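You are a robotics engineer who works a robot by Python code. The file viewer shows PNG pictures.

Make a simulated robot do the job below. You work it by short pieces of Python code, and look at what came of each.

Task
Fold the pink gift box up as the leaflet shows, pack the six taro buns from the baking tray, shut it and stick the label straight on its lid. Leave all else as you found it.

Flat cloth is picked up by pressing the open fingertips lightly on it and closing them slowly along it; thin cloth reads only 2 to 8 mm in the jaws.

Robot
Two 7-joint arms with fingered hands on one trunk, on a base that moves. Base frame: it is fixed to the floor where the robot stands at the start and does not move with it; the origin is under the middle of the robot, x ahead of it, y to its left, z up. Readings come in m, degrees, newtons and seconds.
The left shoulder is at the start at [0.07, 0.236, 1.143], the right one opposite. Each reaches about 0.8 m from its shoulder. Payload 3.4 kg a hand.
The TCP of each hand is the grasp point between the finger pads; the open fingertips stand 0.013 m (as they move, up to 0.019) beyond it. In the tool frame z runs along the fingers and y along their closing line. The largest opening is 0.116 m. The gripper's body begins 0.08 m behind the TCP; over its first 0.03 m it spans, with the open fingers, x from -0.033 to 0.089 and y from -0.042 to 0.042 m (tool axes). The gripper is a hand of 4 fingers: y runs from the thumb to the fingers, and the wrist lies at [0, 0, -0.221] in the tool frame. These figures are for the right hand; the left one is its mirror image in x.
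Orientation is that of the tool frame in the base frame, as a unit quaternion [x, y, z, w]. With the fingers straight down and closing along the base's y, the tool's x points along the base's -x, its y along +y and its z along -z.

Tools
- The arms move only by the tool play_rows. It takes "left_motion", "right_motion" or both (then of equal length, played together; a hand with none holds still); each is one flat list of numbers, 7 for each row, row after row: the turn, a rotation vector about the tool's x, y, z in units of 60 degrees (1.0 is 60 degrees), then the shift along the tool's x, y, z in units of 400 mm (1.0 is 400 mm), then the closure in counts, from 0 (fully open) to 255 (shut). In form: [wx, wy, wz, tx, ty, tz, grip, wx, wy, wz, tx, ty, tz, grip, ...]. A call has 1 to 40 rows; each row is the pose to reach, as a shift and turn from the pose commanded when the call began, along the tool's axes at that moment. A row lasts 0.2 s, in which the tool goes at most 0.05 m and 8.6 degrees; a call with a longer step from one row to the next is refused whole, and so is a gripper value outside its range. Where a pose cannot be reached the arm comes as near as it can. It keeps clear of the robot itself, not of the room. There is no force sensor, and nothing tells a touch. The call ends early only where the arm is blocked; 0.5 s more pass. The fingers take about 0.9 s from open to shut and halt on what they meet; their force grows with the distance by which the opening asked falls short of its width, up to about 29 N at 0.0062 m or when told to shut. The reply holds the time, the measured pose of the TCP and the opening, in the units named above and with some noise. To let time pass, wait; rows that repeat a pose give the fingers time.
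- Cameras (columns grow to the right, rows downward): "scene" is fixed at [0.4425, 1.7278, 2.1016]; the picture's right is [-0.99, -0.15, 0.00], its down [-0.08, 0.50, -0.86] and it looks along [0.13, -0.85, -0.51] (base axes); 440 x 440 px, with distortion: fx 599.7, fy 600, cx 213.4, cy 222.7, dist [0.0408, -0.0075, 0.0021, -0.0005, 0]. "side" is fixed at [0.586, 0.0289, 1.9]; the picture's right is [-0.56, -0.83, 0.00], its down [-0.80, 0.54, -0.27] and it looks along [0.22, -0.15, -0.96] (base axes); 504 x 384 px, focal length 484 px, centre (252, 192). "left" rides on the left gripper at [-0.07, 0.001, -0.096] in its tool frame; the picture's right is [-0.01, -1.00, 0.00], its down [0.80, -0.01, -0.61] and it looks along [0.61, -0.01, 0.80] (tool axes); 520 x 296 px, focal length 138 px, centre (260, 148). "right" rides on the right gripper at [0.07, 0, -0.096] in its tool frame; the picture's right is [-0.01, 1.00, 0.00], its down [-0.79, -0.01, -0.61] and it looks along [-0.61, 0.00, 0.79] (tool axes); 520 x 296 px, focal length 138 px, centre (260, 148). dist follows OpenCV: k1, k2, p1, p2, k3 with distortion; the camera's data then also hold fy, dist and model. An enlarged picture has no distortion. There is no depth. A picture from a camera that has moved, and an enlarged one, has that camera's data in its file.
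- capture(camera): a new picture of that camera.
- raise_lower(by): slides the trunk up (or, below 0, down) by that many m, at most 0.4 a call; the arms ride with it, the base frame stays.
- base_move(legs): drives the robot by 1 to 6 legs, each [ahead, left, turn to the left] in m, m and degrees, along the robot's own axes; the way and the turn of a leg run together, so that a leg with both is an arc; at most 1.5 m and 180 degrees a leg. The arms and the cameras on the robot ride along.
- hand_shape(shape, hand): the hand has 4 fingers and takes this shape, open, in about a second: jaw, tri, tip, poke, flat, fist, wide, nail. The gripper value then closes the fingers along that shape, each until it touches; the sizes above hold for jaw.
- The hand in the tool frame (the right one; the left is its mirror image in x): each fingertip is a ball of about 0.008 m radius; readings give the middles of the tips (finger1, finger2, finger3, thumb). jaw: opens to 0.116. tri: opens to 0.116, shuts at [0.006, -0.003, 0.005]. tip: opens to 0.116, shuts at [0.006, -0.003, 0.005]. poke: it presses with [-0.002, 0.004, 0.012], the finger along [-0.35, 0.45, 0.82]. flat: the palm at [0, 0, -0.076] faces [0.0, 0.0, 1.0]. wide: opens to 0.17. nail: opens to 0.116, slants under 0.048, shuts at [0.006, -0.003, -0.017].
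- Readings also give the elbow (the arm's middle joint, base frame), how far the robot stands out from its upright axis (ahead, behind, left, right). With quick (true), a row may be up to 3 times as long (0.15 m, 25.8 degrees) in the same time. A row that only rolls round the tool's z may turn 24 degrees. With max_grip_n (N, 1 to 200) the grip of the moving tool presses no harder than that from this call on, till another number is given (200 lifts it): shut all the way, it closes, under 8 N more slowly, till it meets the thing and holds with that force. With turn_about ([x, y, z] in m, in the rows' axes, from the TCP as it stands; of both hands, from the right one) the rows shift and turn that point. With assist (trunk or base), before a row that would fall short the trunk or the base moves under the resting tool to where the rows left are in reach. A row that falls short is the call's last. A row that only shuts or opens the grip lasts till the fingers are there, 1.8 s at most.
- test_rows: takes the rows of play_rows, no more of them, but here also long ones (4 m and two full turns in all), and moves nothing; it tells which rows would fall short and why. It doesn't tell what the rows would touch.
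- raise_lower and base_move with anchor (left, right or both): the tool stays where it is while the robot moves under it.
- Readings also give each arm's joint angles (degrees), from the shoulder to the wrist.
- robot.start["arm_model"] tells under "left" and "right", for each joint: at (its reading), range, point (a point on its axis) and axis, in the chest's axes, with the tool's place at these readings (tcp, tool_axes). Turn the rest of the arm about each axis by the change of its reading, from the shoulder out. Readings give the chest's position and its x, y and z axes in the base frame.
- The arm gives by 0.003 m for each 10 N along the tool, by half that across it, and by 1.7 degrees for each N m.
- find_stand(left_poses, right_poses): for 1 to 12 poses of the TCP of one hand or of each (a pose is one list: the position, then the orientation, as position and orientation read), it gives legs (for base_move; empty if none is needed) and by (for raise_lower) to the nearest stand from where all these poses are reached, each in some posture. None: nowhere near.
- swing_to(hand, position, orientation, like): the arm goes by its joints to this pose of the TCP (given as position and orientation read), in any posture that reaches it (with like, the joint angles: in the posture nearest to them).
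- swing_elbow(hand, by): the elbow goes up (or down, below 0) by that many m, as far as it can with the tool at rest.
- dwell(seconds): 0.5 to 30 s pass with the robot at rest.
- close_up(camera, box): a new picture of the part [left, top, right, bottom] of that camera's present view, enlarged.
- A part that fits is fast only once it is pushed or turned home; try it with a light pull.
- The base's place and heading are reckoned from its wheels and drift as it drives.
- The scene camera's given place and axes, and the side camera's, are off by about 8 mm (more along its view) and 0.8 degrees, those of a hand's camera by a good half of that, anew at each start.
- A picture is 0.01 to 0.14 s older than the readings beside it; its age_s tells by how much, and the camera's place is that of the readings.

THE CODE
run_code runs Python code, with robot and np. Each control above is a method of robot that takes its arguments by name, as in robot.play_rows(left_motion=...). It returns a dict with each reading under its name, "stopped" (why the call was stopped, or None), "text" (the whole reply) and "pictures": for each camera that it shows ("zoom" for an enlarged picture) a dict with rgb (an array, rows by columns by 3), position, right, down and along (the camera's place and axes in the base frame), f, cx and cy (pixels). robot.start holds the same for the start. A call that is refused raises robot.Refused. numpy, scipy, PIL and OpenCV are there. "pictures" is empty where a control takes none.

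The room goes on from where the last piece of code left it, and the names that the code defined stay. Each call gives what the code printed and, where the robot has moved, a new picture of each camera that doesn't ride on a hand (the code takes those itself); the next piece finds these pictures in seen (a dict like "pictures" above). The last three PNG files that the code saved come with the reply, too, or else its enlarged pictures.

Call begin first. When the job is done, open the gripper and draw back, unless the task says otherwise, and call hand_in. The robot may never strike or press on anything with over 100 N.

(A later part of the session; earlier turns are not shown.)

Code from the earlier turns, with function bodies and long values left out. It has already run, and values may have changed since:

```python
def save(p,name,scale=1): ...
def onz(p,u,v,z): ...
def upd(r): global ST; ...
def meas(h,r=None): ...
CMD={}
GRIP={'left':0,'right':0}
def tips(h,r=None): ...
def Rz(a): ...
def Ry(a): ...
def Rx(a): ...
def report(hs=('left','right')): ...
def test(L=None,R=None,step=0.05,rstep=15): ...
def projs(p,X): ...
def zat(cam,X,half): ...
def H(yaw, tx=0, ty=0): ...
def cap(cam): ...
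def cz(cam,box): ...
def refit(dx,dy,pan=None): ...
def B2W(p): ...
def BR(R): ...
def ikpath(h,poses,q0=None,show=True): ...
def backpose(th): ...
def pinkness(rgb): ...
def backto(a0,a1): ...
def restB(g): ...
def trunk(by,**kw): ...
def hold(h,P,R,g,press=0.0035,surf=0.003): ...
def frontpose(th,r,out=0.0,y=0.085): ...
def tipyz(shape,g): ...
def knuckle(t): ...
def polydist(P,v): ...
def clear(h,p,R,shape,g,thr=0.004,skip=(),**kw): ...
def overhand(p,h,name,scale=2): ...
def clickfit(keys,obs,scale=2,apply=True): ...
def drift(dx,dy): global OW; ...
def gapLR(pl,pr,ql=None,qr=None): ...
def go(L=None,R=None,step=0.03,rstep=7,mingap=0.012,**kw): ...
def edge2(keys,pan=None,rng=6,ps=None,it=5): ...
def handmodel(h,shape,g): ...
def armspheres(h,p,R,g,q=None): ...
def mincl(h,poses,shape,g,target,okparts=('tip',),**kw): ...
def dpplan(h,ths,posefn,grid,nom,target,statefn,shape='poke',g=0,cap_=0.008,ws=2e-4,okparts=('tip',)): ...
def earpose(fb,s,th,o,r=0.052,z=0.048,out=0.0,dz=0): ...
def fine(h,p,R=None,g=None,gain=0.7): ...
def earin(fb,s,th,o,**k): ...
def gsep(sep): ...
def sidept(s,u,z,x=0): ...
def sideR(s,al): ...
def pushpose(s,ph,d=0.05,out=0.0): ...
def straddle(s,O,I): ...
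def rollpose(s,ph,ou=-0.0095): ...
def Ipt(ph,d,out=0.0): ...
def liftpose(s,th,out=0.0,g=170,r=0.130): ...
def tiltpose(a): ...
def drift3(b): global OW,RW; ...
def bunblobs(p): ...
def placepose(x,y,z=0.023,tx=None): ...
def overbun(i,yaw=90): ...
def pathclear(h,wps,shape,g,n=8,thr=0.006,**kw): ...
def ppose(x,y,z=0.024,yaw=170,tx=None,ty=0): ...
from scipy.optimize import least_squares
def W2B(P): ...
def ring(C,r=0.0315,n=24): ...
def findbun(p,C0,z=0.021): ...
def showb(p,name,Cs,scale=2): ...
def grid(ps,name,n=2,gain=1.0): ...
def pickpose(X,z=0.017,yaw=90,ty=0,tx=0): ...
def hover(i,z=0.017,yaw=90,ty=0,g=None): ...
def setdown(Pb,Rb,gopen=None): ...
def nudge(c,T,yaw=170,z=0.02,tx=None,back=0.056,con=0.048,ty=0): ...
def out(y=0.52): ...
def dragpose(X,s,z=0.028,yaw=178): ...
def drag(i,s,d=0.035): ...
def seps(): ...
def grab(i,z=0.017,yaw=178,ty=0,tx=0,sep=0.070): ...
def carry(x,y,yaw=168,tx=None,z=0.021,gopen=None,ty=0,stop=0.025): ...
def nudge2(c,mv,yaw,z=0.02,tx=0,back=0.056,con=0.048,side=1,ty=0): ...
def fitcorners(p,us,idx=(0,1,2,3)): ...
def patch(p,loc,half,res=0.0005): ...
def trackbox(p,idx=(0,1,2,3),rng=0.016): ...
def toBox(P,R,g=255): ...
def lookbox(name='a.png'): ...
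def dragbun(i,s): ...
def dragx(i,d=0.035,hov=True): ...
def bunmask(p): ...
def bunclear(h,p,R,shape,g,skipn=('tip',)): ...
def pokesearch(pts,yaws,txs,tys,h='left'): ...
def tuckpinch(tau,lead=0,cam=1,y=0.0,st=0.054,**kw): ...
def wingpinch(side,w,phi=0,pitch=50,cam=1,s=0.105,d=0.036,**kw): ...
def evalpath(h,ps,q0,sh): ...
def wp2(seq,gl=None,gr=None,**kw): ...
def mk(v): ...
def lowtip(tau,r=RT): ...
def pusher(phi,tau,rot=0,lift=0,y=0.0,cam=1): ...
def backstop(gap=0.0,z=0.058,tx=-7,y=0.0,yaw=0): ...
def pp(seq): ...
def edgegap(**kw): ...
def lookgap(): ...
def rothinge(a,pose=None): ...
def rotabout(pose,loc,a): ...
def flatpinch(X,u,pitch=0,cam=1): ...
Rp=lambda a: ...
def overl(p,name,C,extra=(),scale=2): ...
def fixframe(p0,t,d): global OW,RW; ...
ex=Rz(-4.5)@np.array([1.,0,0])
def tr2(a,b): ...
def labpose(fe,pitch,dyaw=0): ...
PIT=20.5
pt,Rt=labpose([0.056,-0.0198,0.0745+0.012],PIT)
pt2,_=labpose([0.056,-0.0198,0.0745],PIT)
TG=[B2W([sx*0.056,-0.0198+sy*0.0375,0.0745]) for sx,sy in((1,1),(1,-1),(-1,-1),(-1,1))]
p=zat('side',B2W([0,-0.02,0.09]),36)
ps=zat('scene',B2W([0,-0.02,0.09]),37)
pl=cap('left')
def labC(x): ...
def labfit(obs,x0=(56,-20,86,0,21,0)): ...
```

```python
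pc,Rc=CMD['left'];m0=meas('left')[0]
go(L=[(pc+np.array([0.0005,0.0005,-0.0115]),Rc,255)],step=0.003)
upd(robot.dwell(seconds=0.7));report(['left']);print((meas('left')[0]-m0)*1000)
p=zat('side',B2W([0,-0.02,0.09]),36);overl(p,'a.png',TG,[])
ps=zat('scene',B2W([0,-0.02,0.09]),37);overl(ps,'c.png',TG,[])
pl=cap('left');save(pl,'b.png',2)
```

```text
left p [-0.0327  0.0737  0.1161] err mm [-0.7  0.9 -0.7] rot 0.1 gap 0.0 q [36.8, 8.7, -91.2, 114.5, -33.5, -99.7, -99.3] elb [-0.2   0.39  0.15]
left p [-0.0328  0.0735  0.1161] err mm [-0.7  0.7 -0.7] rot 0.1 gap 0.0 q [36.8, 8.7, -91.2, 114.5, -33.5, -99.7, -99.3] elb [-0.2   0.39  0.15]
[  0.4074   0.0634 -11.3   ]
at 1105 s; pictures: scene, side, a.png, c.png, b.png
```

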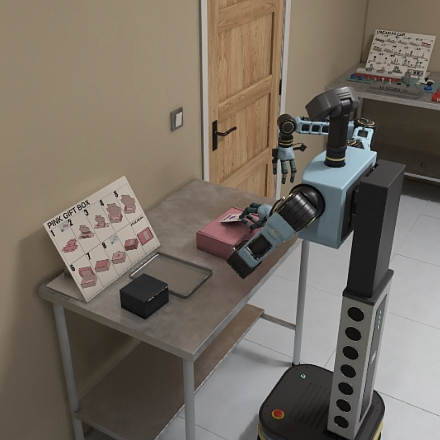

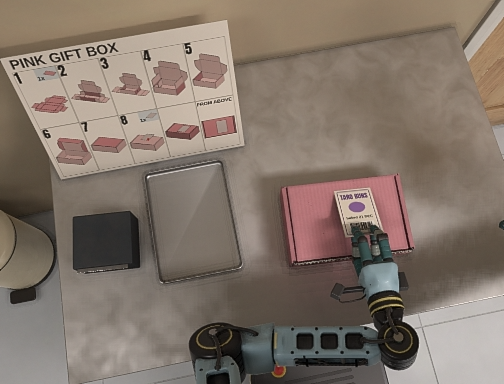

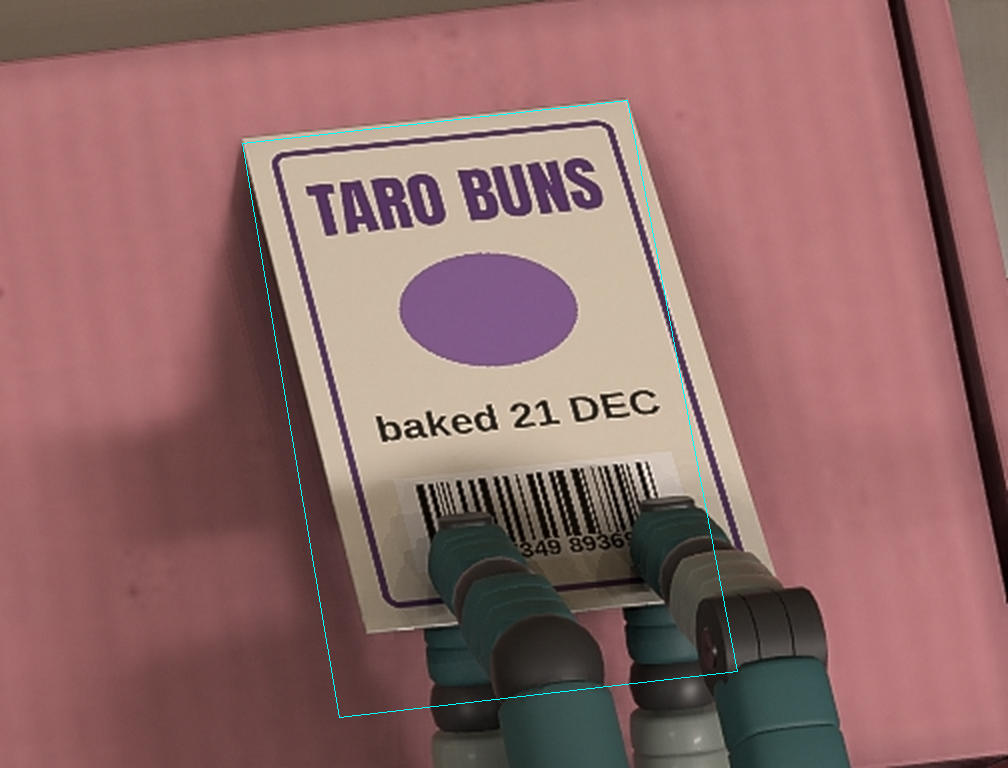

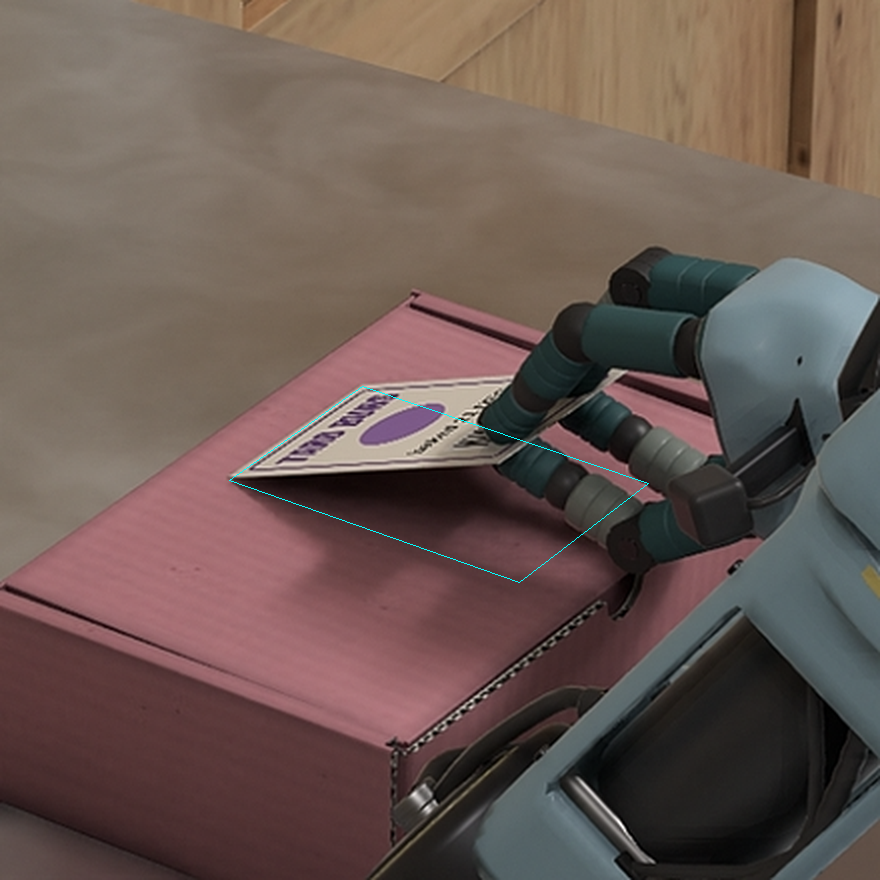

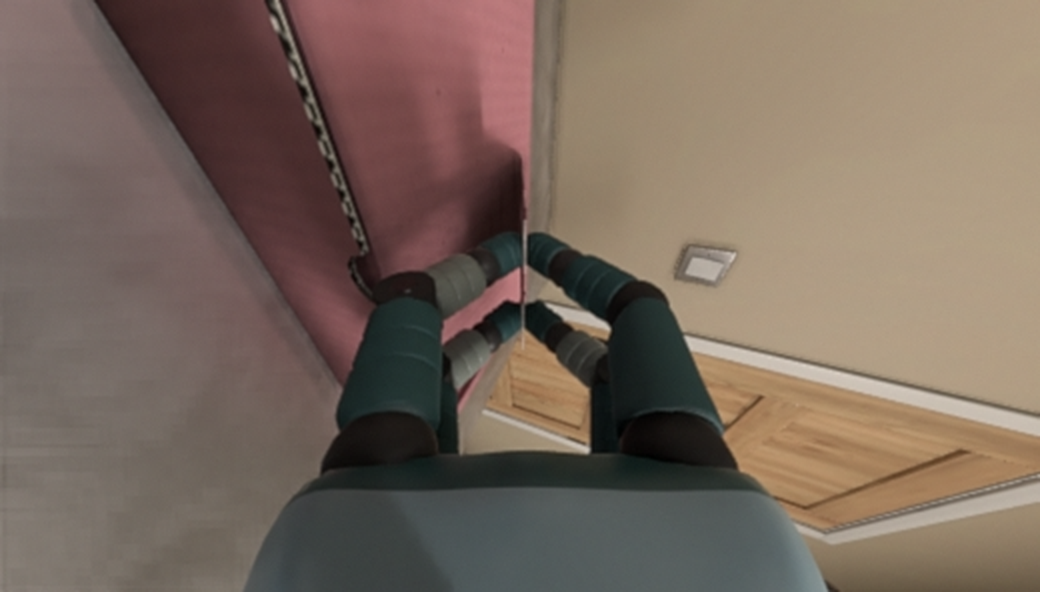

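```python
ml0=meas('left')[0]
a,Ra=ppose(0.058,-0.028,0.135,90,0)
w=[(np.array([0.02,-0.17,0.18]),H(70),255),(np.array([0.065,-0.08,0.17]),Ra,255),(a+[0,0,0.02],Ra,255),(a,Ra,255)]
test(R=w)
go(R=w,step=0.02,rstep=6,mingap=0.02)
upd(robot.dwell(seconds=0.5));report();print('left moved',(meas('left')[0]-ml0)*1000)
T=tips('right');print([np.round(W2B(t),4) for t in T])
p=zat('side',B2W([0.02,-0.02,0.1]),45);overl(p,'a.png',TG,T)
ps=zat('scene',B2W([0.02,-0.02,0.11]),40);overl(ps,'c.png',TG,T)
pr=cap('right');overl(pr,'b.png',TG,T)
```

```text
every row is in reach
right fingertips at the last pose, as now bent (base frame): [[0.663, -0.295, 0.998], [0.68, -0.261, 0.997], [0.759, -0.301, 0.997], [0.743, -0.336, 0.997]]
right p [0.0635 0.0613 0.1428] err mm [-2.3 -2.7  3.3] rot 0.2 gap 0.0 q [73.2, 23.8, -69.3, 88.0, 73.8, -102.5, -116.2] elb [-0.11 -0.18  0.31]
left p [-0.033   0.0737  0.1159] err mm [-0.9  0.9 -0.9] rot 0.1 gap 0.0 q [36.9, 8.5, -91.2, 114.7, -33.5, -100.0, -99.5] elb [-0.2   0.39  0.15]
right p [0.0637 0.0613 0.143 ] err mm [-2.2 -2.7  3.5] rot 0.3 gap 0.0 q [73.2, 23.9, -69.3, 88.0, 73.8, -102.5, -116.2] elb [-0.11 -0.18  0.31]
left moved [-0.1699  0.1454 -0.2   ]
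[array([ 0.0499, -0.0505,  0.1383]), array([ 0.0501, -0.0115,  0.14  ]), array([ 0.0602, -0.0122,  0.1394]), array([ 0.0589, -0.0493,  0.139 ])]
at 1110 s; pictures: scene, side, a.png, c.png, b.png
```

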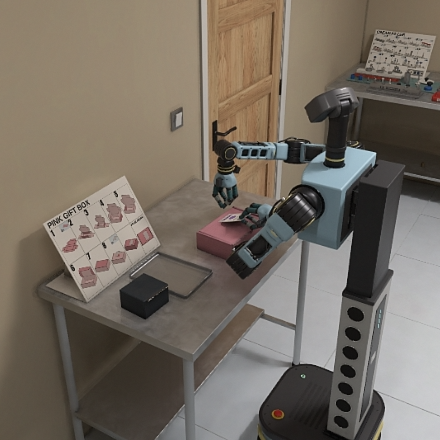

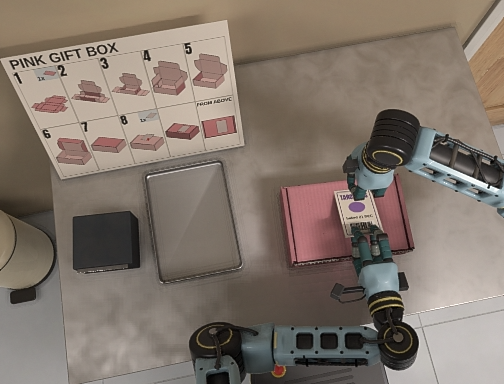

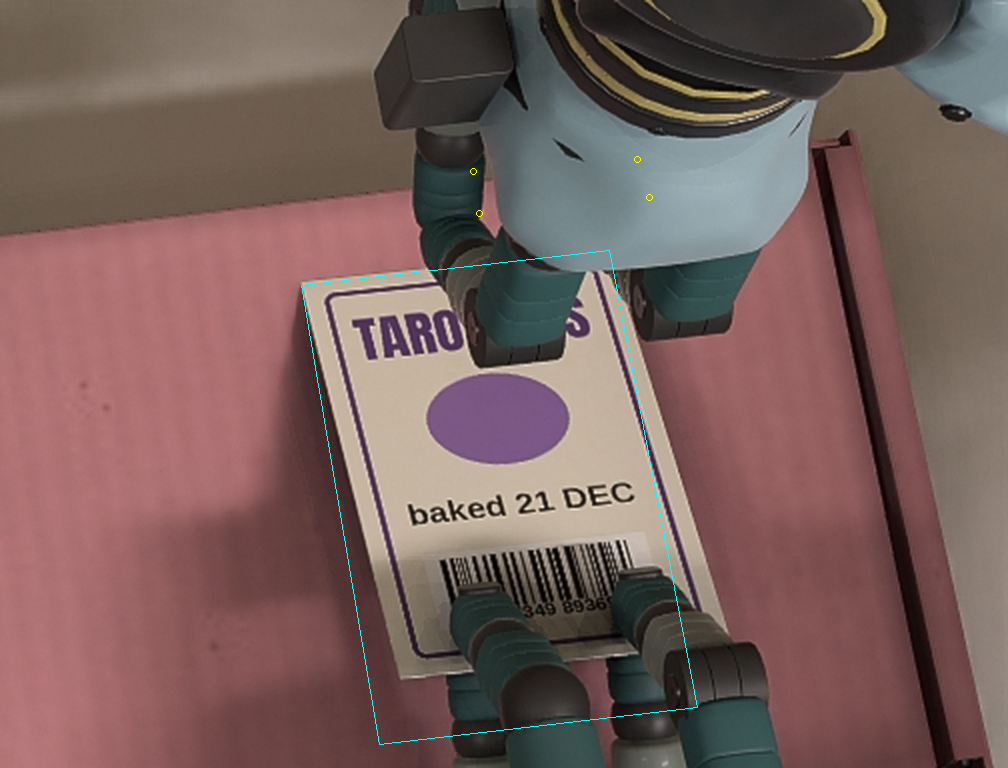

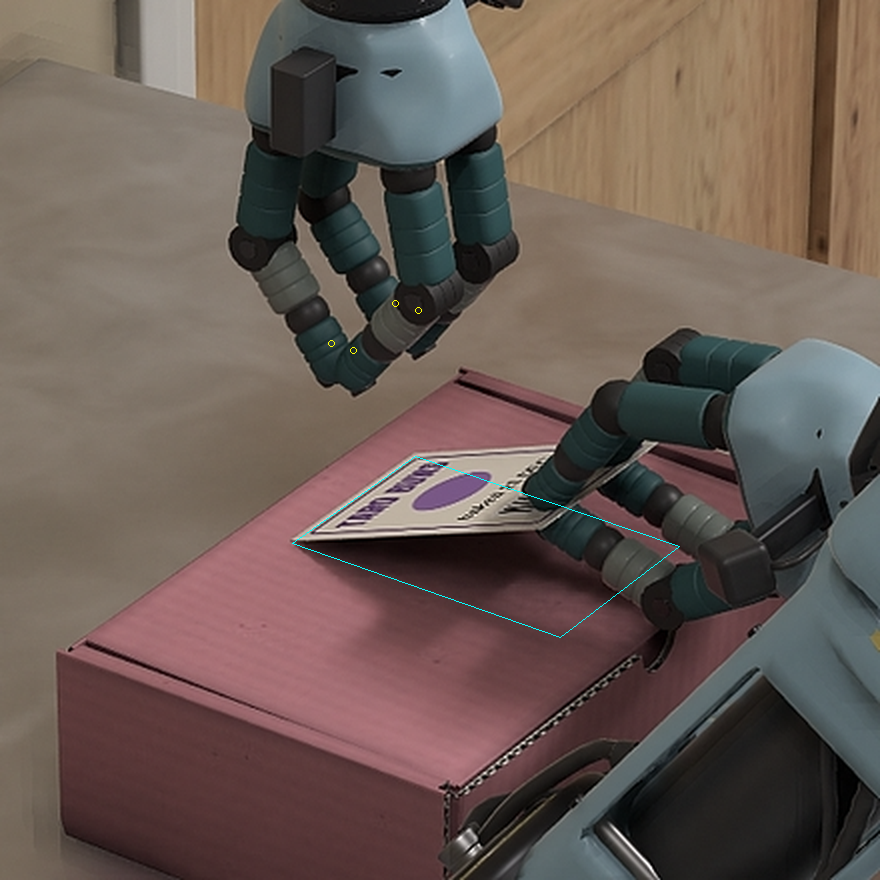

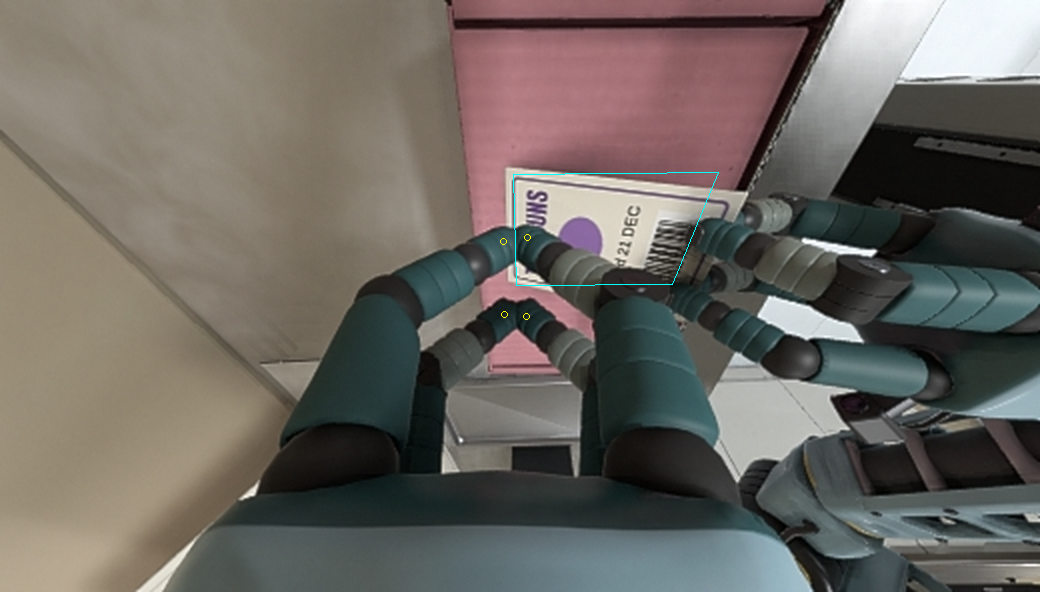

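```python
A,e=tr2((448,216),(343,368));offR=A-(T[1]+T[2])/2;print(W2B(A),e,offR)
offR=np.array([-0.0045,0.0065,0.])
def rpose(x,y,z,yaw=90,tx=0,ty=0):
    a,Ra=ppose(x,y,z,yaw,tx,ty);return a-offR,Ra
a,Ra=rpose(0.051,-0.02,0.105)
go(R=[(a,Ra,255)],step=0.01,mingap=0.02,quiet=True);a,Ra=rpose(0.051,-0.02,0.097);fine('right',a,Ra,255)
upd(robot.dwell(seconds=0.5));report();print('left moved',(meas('left')[0]-ml0)*1000)
T=tips('right')+offR;print([np.round(W2B(t),4) for t in T])
p=zat('side',B2W([0.02,-0.02,0.1]),45);overl(p,'a.png',TG,T)
ps=zat('scene',B2W([0.02,-0.02,0.1]),37);overl(ps,'c.png',TG,T)
pr=cz('right',[190,60,400,180]);overl(pr,'b.png',[t-offR for t in TG],[])
```

```text
[ 0.0517 -0.0056  0.1352] 0.0007737859448621037 [-0.003   0.0065 -0.0045]
left p [-0.033   0.0738  0.1159] err mm [-0.9  1.  -0.9] rot 0.1 gap 0.0 q [36.8, 8.5, -91.2, 114.6, -33.6, -99.9, -99.4] elb [-0.2   0.39  0.15]
right p [0.0644 0.0658 0.1008] err mm [ 0.4 -0.2 -0.7] rot 0.3 gap 0.0 q [70.6, 23.6, -72.9, 86.4, 71.5, -97.3, -116.8] elb [-0.12 -0.18  0.3 ]
left moved [-0.2088  0.2375 -0.2   ]
[array([ 0.0453, -0.0398,  0.0961]), array([ 0.0454, -0.0008,  0.0978]), array([ 0.0555, -0.0015,  0.0972]), array([ 0.0543, -0.0386,  0.0968])]
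at 1114 s; pictures: scene, side, a.png, c.png, b.png
```

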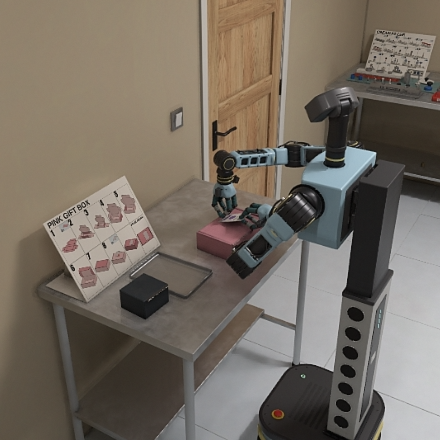

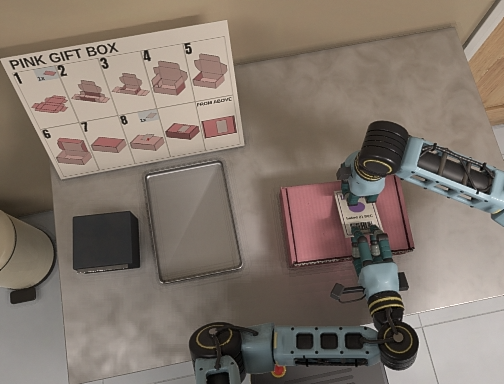

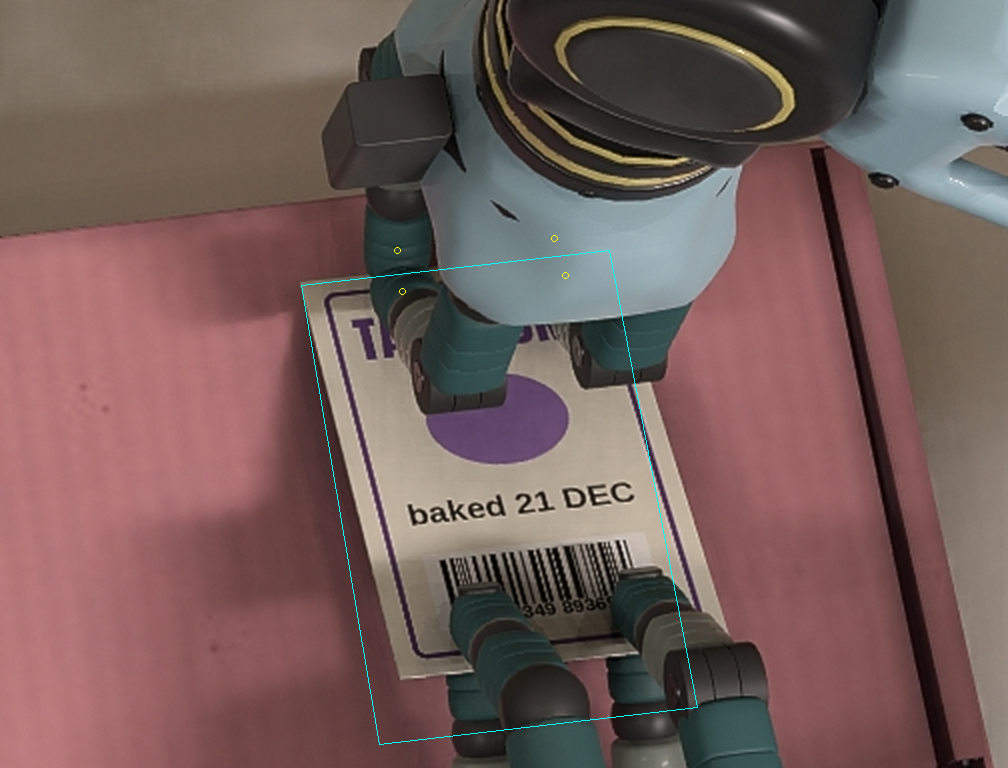

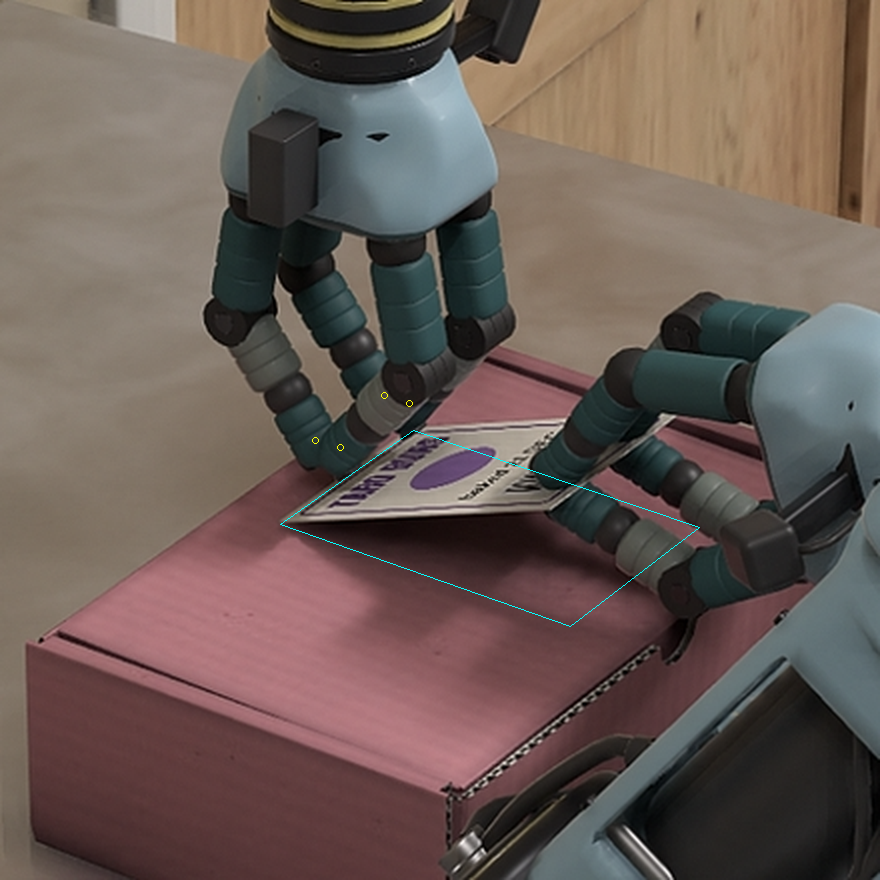

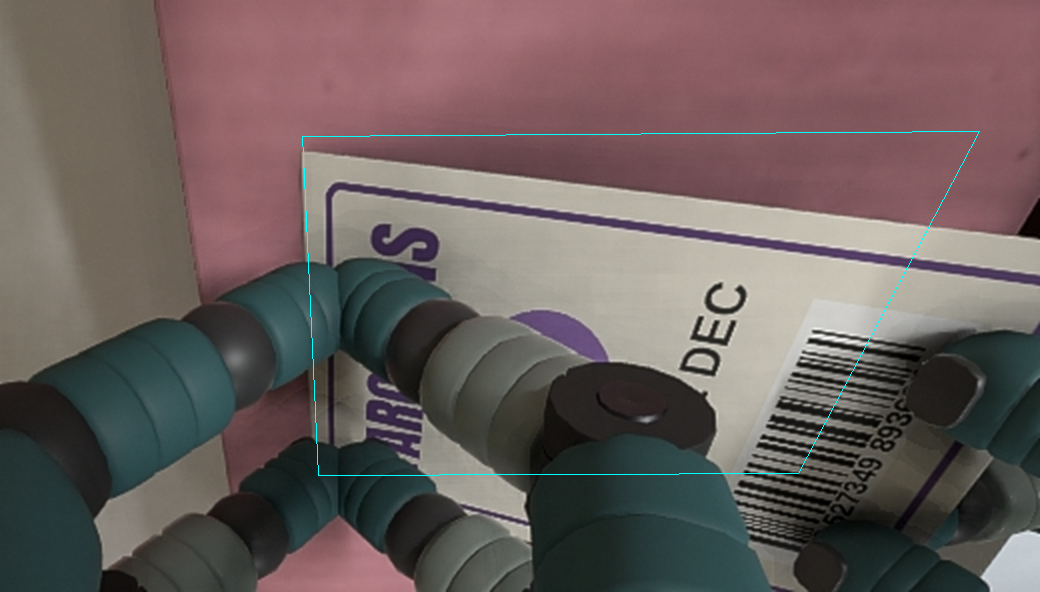

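```python
for z in (0.091,0.087,0.0835):
    a,Ra=rpose(0.051,-0.02,z);go(R=[(a,Ra,255)],step=0.002,mingap=0.02,quiet=True);upd(robot.dwell(seconds=0.5))
    print(z,np.round((meas('right')[0]-a)*1000,1),np.round((meas('left')[0]-ml0)*1000,1),np.round(tips('right')[:,2],4))
p=zat('side',B2W([0.02,-0.02,0.1]),45);overl(p,'a.png',TG,[])
ps=zat('scene',B2W([0.02,-0.02,0.1]),37);overl(ps,'c.png',TG,[])
pl=cz('left',[200,55,340,185]);save(pl,'b.png',2)
```

```text
0.091 [0.3 0.7 1.7] [-0.2  0.2 -0.2] [0.0925 0.0942 0.0936 0.0932]
0.087 [-0.4  0.2  3.2] [-0.3  0.2 -0.3] [0.0896 0.0916 0.091  0.0908]
0.0835 [-0.3  0.1  6.6] [-0.4  0.3 -0.3] [0.0895 0.0915 0.0909 0.0907]
at 1118 s; pictures: scene, side, a.png, c.png, b.png
```

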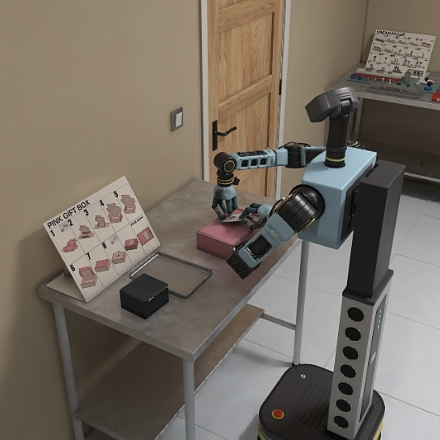

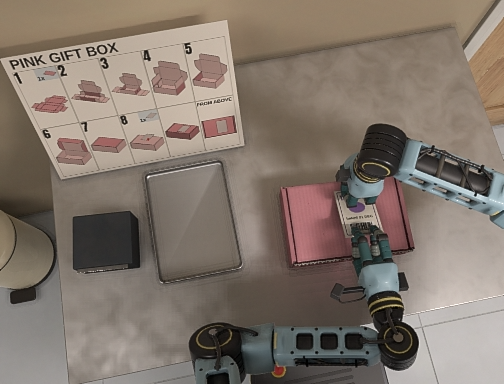

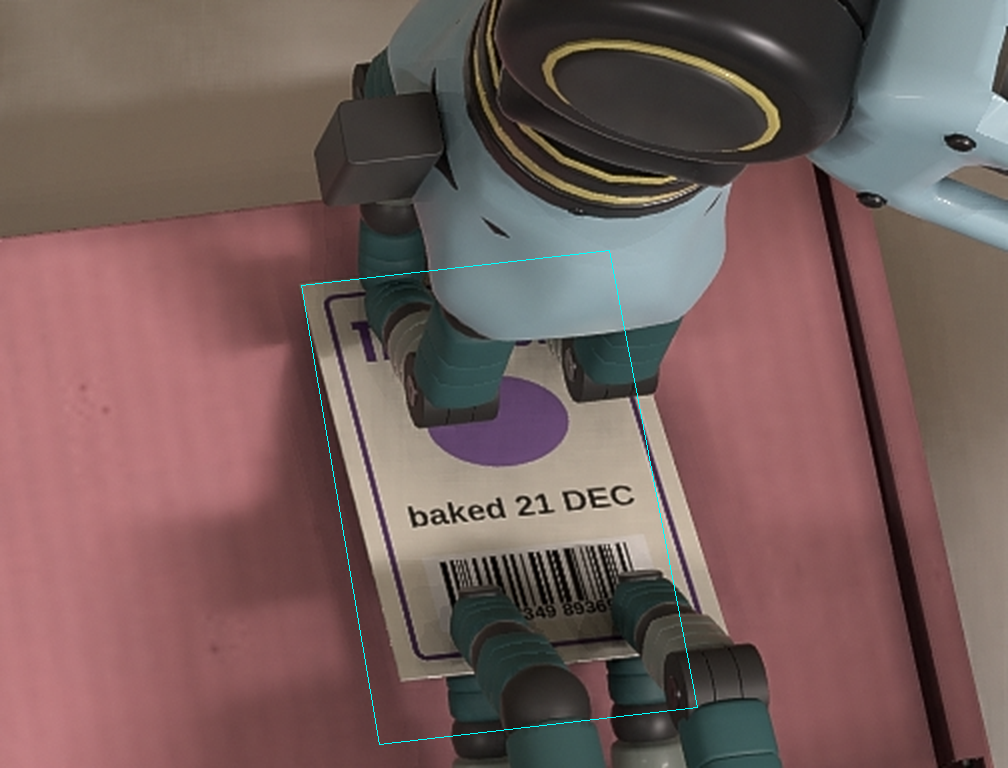

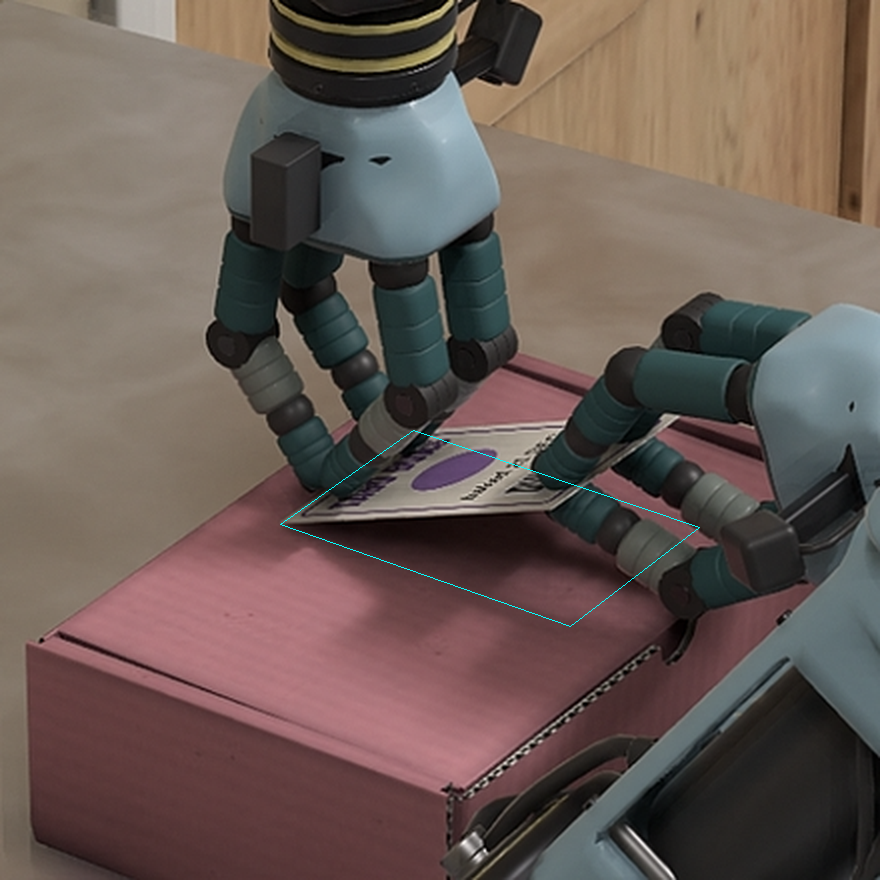

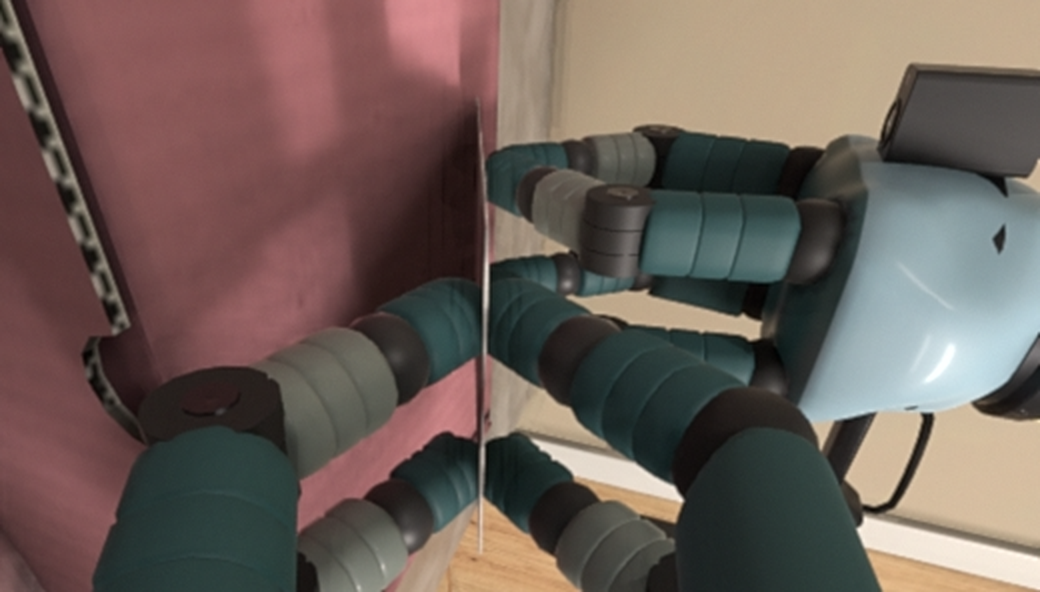

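```python
a,Ra=rpose(0.051,-0.02,0.0865);go(R=[(a,Ra,255)],step=0.002,mingap=0.02,quiet=True)
pc,Rc=CMD['left'];up=Rc[:,1]*np.sign(Rc[2,1]);g=gsep(0.016+0.007);print(g,up)
for d in (0,0.01,0.02,0.03):
    print(d,clear('left',meas('left')[0]+np.array([-0.002,0.0075,-0.0045])+up*0.003-Rc[:,2]*d,Rc,'jaw',g,thr=0.015))
go(L=[(pc+up*0.001,Rc,255),(pc+up*0.003,Rc,g),(pc+up*0.003,Rc,g)],step=0.002,mingap=0.02)
upd(robot.dwell(seconds=0.7));report();print(np.round((meas('right')[0]-a)*1000,1))
p=zat('side',B2W([0.02,-0.02,0.1]),45);overl(p,'a.png',TG,[])
ps=zat('scene',B2W([0.02,-0.02,0.1]),37);overl(ps,'c.png',TG,[])
pl=cz('left',[200,55,340,185]);save(pl,'b.png',2)
```

```text
239.61206896551727 [ 0.3491 -0.0275  0.9367]
0 {'F:mid+': 8.2, 'lid:mid+': 11.3, 'tuck:mid+': 11.3}
0.01 {'F:mid+': 14.3}
0.02 {}
0.03 {}
left p [-0.0308  0.0743  0.1174] err mm [ 0.2  1.5 -2.2] rot 0.1 gap 0.0051 q [37.0, 8.4, -90.9, 114.8, -33.3, -100.0, -99.8] elb [-0.2   0.39  0.15]
left p [-0.0309  0.0745  0.1174] err mm [ 0.1  1.7 -2.2] rot 0.1 gap 0.005 q [37.0, 8.5, -90.9, 114.8, -33.3, -100.0, -99.8] elb [-0.2   0.39  0.15]
right p [0.0636 0.0673 0.0939] err mm [-0.4  1.3  2.9] rot 0.2 gap 0.0 q [69.8, 23.6, -73.3, 86.5, 70.9, -96.6, -116.8] elb [-0.12 -0.18  0.29]
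[-0.4  1.3  2.9]
at 1121 s; pictures: scene, side, a.png, c.png, b.png
```

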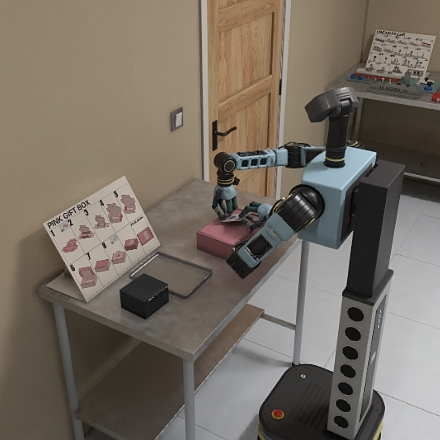

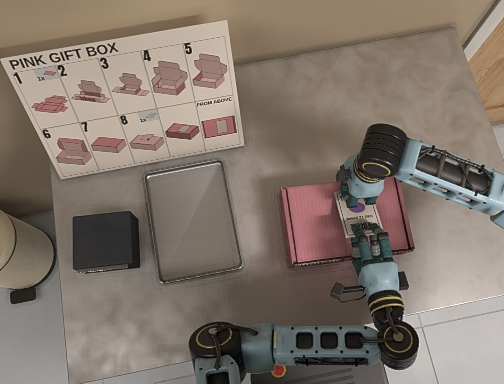

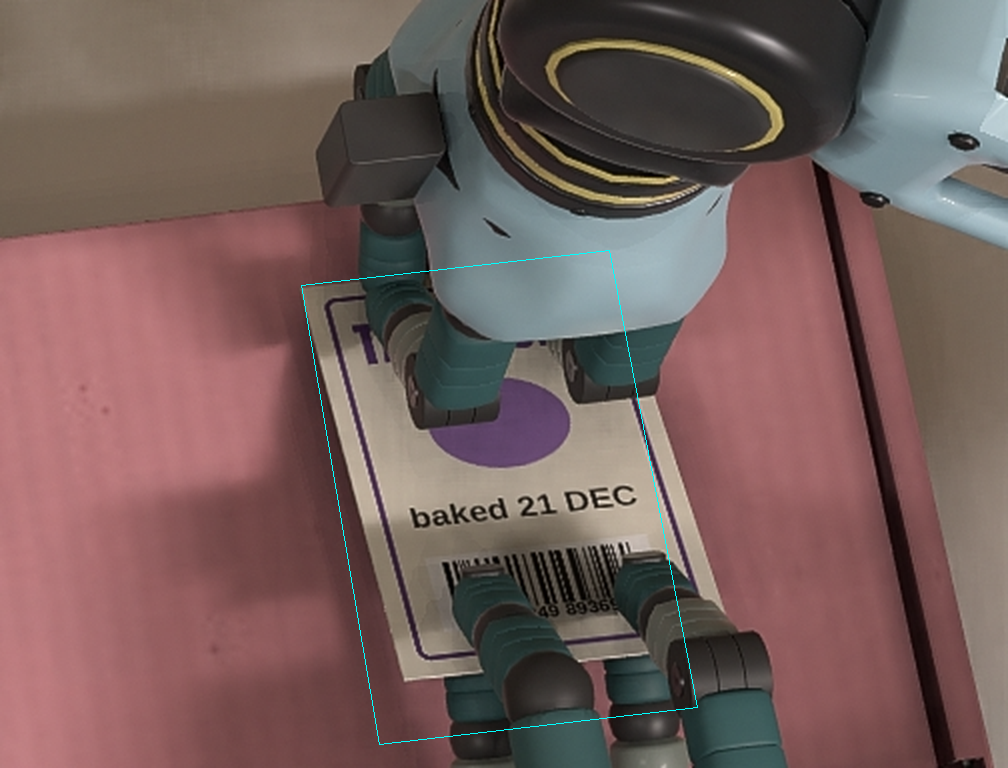

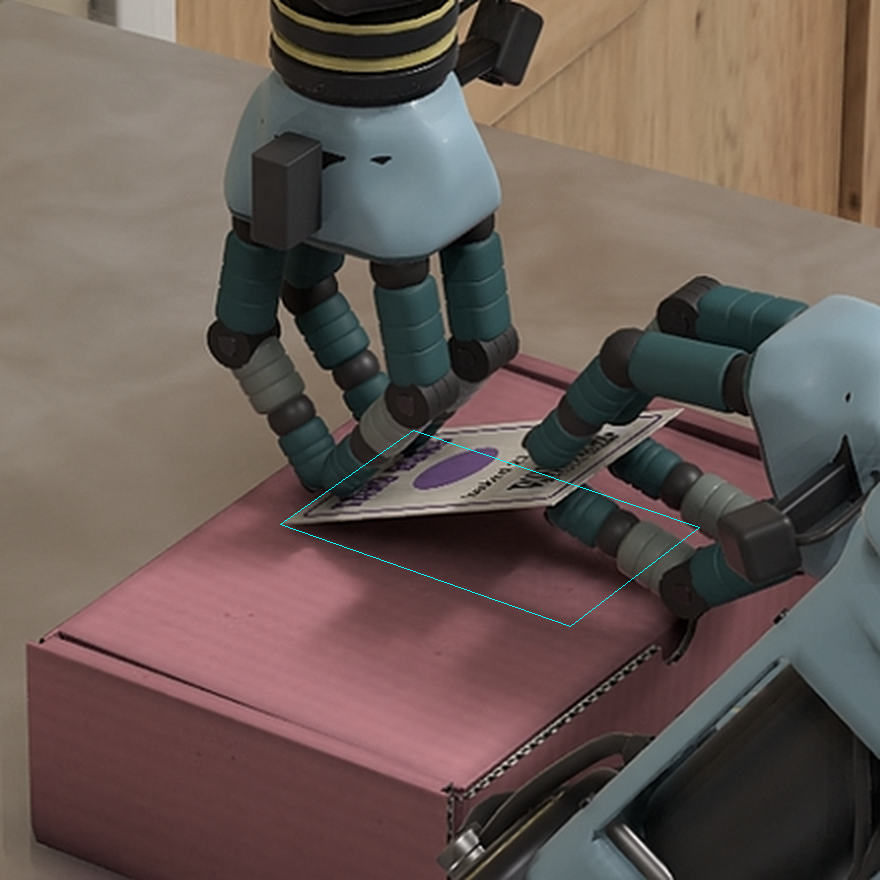

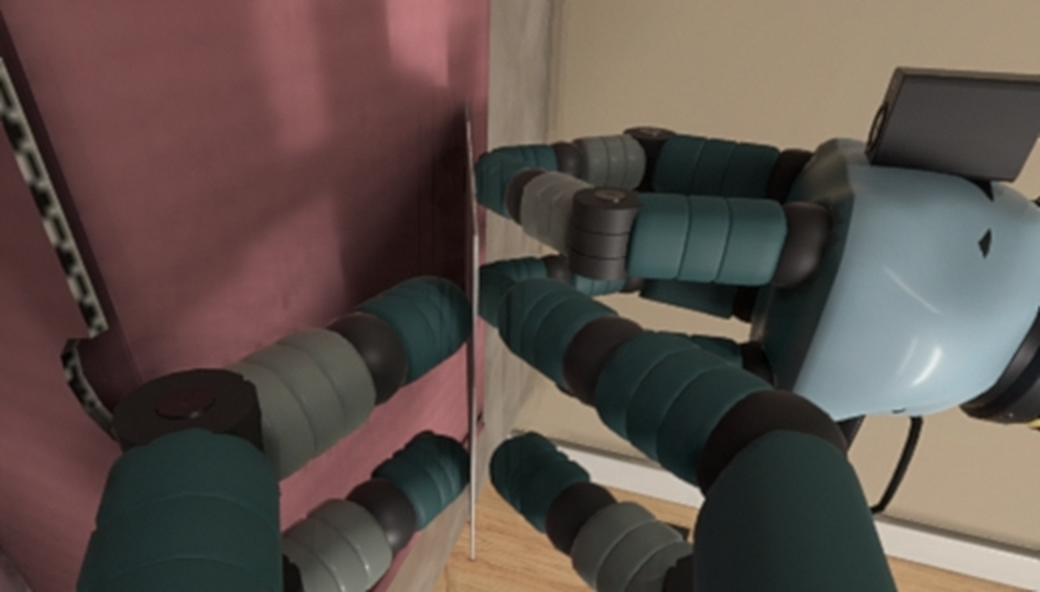

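```python
pc,Rc=CMD['left'];g=GRIP['left']
bk=-(Rc[:,2]*0.5+ex*0.5);bk/=np.linalg.norm(bk)
a1,_=rpose(0.051,-0.02,0.0855);a2,_=rpose(0.051,-0.02,0.0835)
go(L=[(pc+bk*0.008,Rc,g),(pc+bk*0.018,Rc,g),(pc+bk*0.03,Rc,g)],R=[(a1,Ra,255),(a2,Ra,255),(a2,Ra,255)],step=0.002,mingap=0.02)
upd(robot.dwell(seconds=0.7));report();print(np.round((meas('right')[0]-a2)*1000,1),tips('right')[:,2])
p=zat('side',B2W([0.02,-0.02,0.1]),45);overl(p,'a.png',TG,[])
ps=zat('scene',B2W([0.02,-0.02,0.1]),37);overl(ps,'c.png',TG,[])
pl=cz('left',[170,55,310,185]);save(pl,'b.png',2)
```

```text
left p [-0.0595  0.0766  0.1233] err mm [ 1.   1.6 -1.6] rot 0.1 gap 0.0065 q [35.5, 8.0, -93.6, 118.1, -36.1, -104.3, -100.3] elb [-0.21  0.39  0.15]
right p [0.0633 0.0665 0.0907] err mm [-0.6  0.4  2.7] rot 0.3 gap 0.0 q [69.5, 23.6, -73.5, 86.3, 70.6, -96.2, -116.9] elb [-0.12 -0.18  0.29]
left p [-0.0595  0.0766  0.1232] err mm [ 1.   1.6 -1.7] rot 0.1 gap 0.0065 q [35.5, 8.0, -93.6, 118.1, -36.1, -104.3, -100.3] elb [-0.21  0.39  0.15]
right p [0.0634 0.0665 0.0907] err mm [-0.5  0.4  2.7] rot 0.3 gap 0.0 q [69.5, 23.6, -73.5, 86.3, 70.6, -96.2, -116.9] elb [-0.12 -0.18  0.29]
[-0.5  0.4  2.7] [0.0856 0.0874 0.0871 0.0868]
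at 1125 s; pictures: scene, side, a.png, c.png, b.png
```

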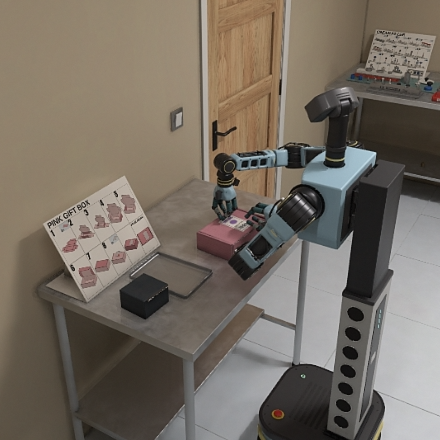

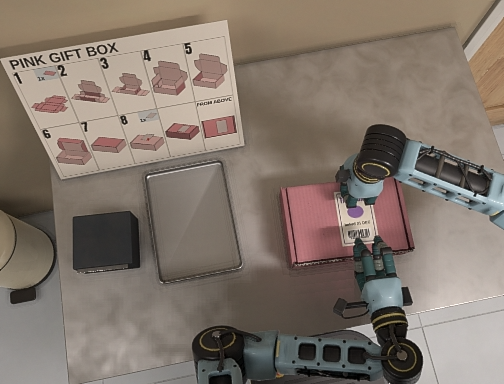

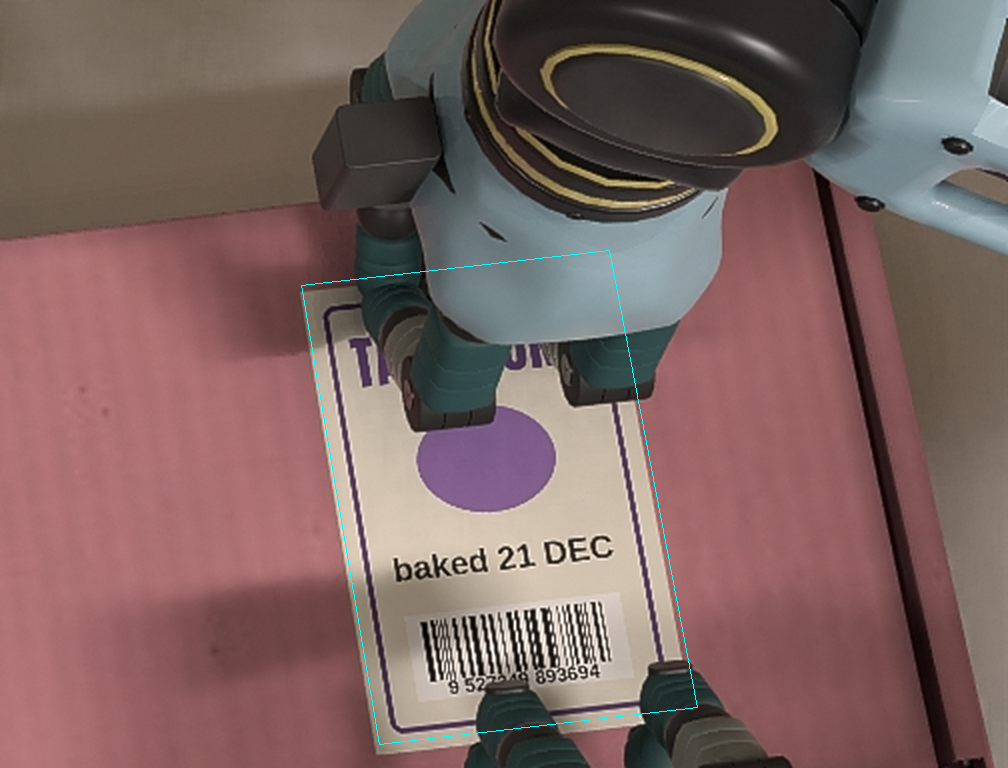

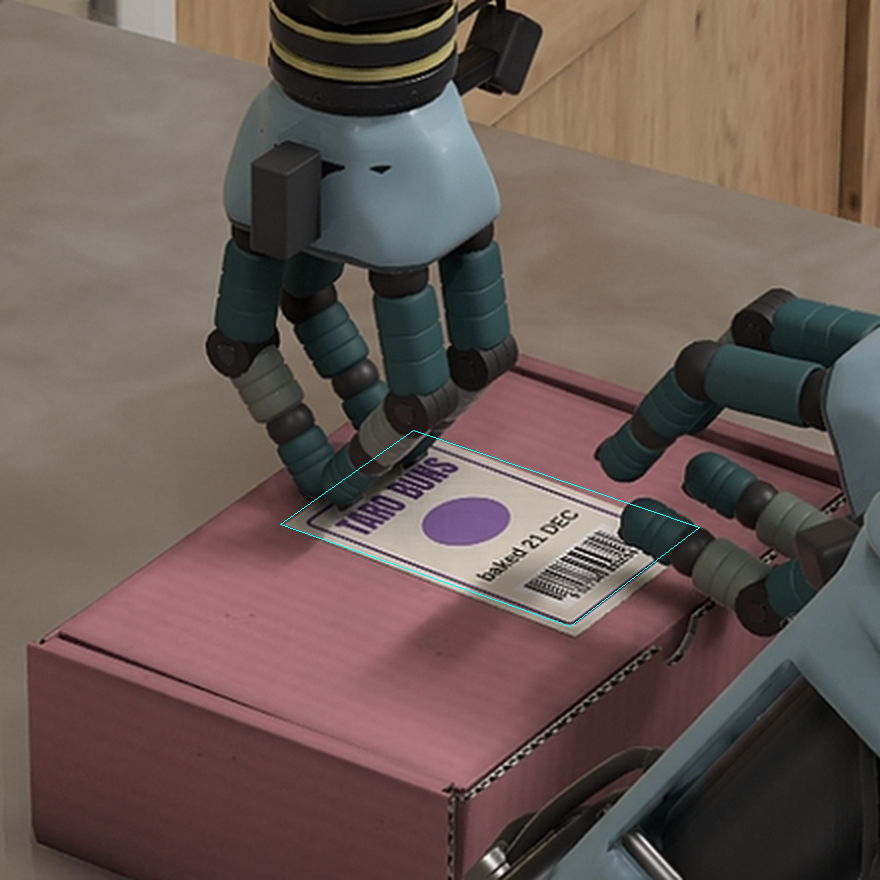

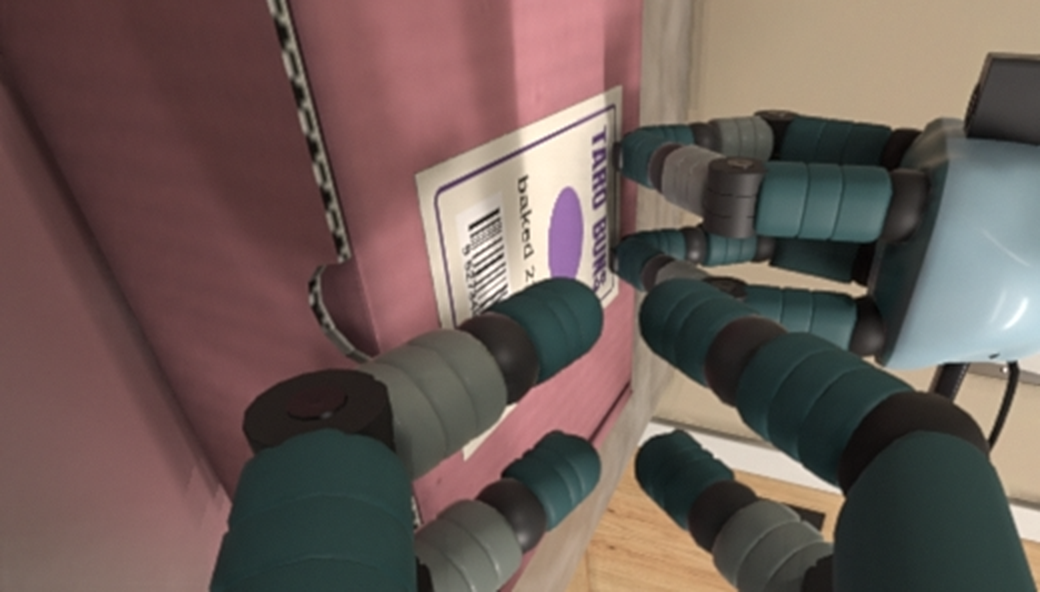

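```python
g=GRIP['left']
wps=[flatpinch([-0.052,0.08,0.145],ex,15,-1),flatpinch([-0.042,0.13,0.158],ex,10,-1),flatpinch([-0.038,0.2,0.155],ex,5,-1),flatpinch([-0.03,0.3,0.15],ex,0,-1),flatpinch([-0.04,0.42,0.15],ex,0,-1)]
w=[(p,R,g) for p,R in wps];print(pathclear('left',w,'jaw',g,thr=0.015))
go(L=w,step=0.02,rstep=4,mingap=0.015)
a,Ra=rpose(0.051,-0.02,0.0815);go(R=[(a,Ra,255)],step=0.002,quiet=True);upd(robot.dwell(seconds=1.0));print(np.round((meas('right')[0]-a)*1000,1))
a,Ra=rpose(0.051,-0.02,0.10);b,_=rpose(0.085,-0.08,0.14);go(R=[(a,Ra,255),(b,Ra,255)],step=0.008)
p=zat('side',B2W([0,0,0.0745]),52);overl(p,'a.png',TG,[])
ps=zat('scene',B2W([0.0,-0.0,0.07]),40);save(ps,'c.png',2)
```

```text
{}
left p [-0.0437  0.4216  0.1486] err mm [ 0.8  1.2 -1.4] rot 0.3 gap 0.0066 q [36.8, 90.3, -102.6, 140.2, -73.8, -71.0, -51.8] elb [-0.36  0.65  0.35]
[-1.1  2.2  5.1]
right p [0.0934 0.0046 0.1473] err mm [0.2 1.  2.8] rot 0.2 gap 0.0 q [74.4, 29.8, -68.7, 83.8, 74.8, -101.2, -125.8] elb [-0.12 -0.21  0.32]
at 1135 s; pictures: scene, side, a.png, c.png
```

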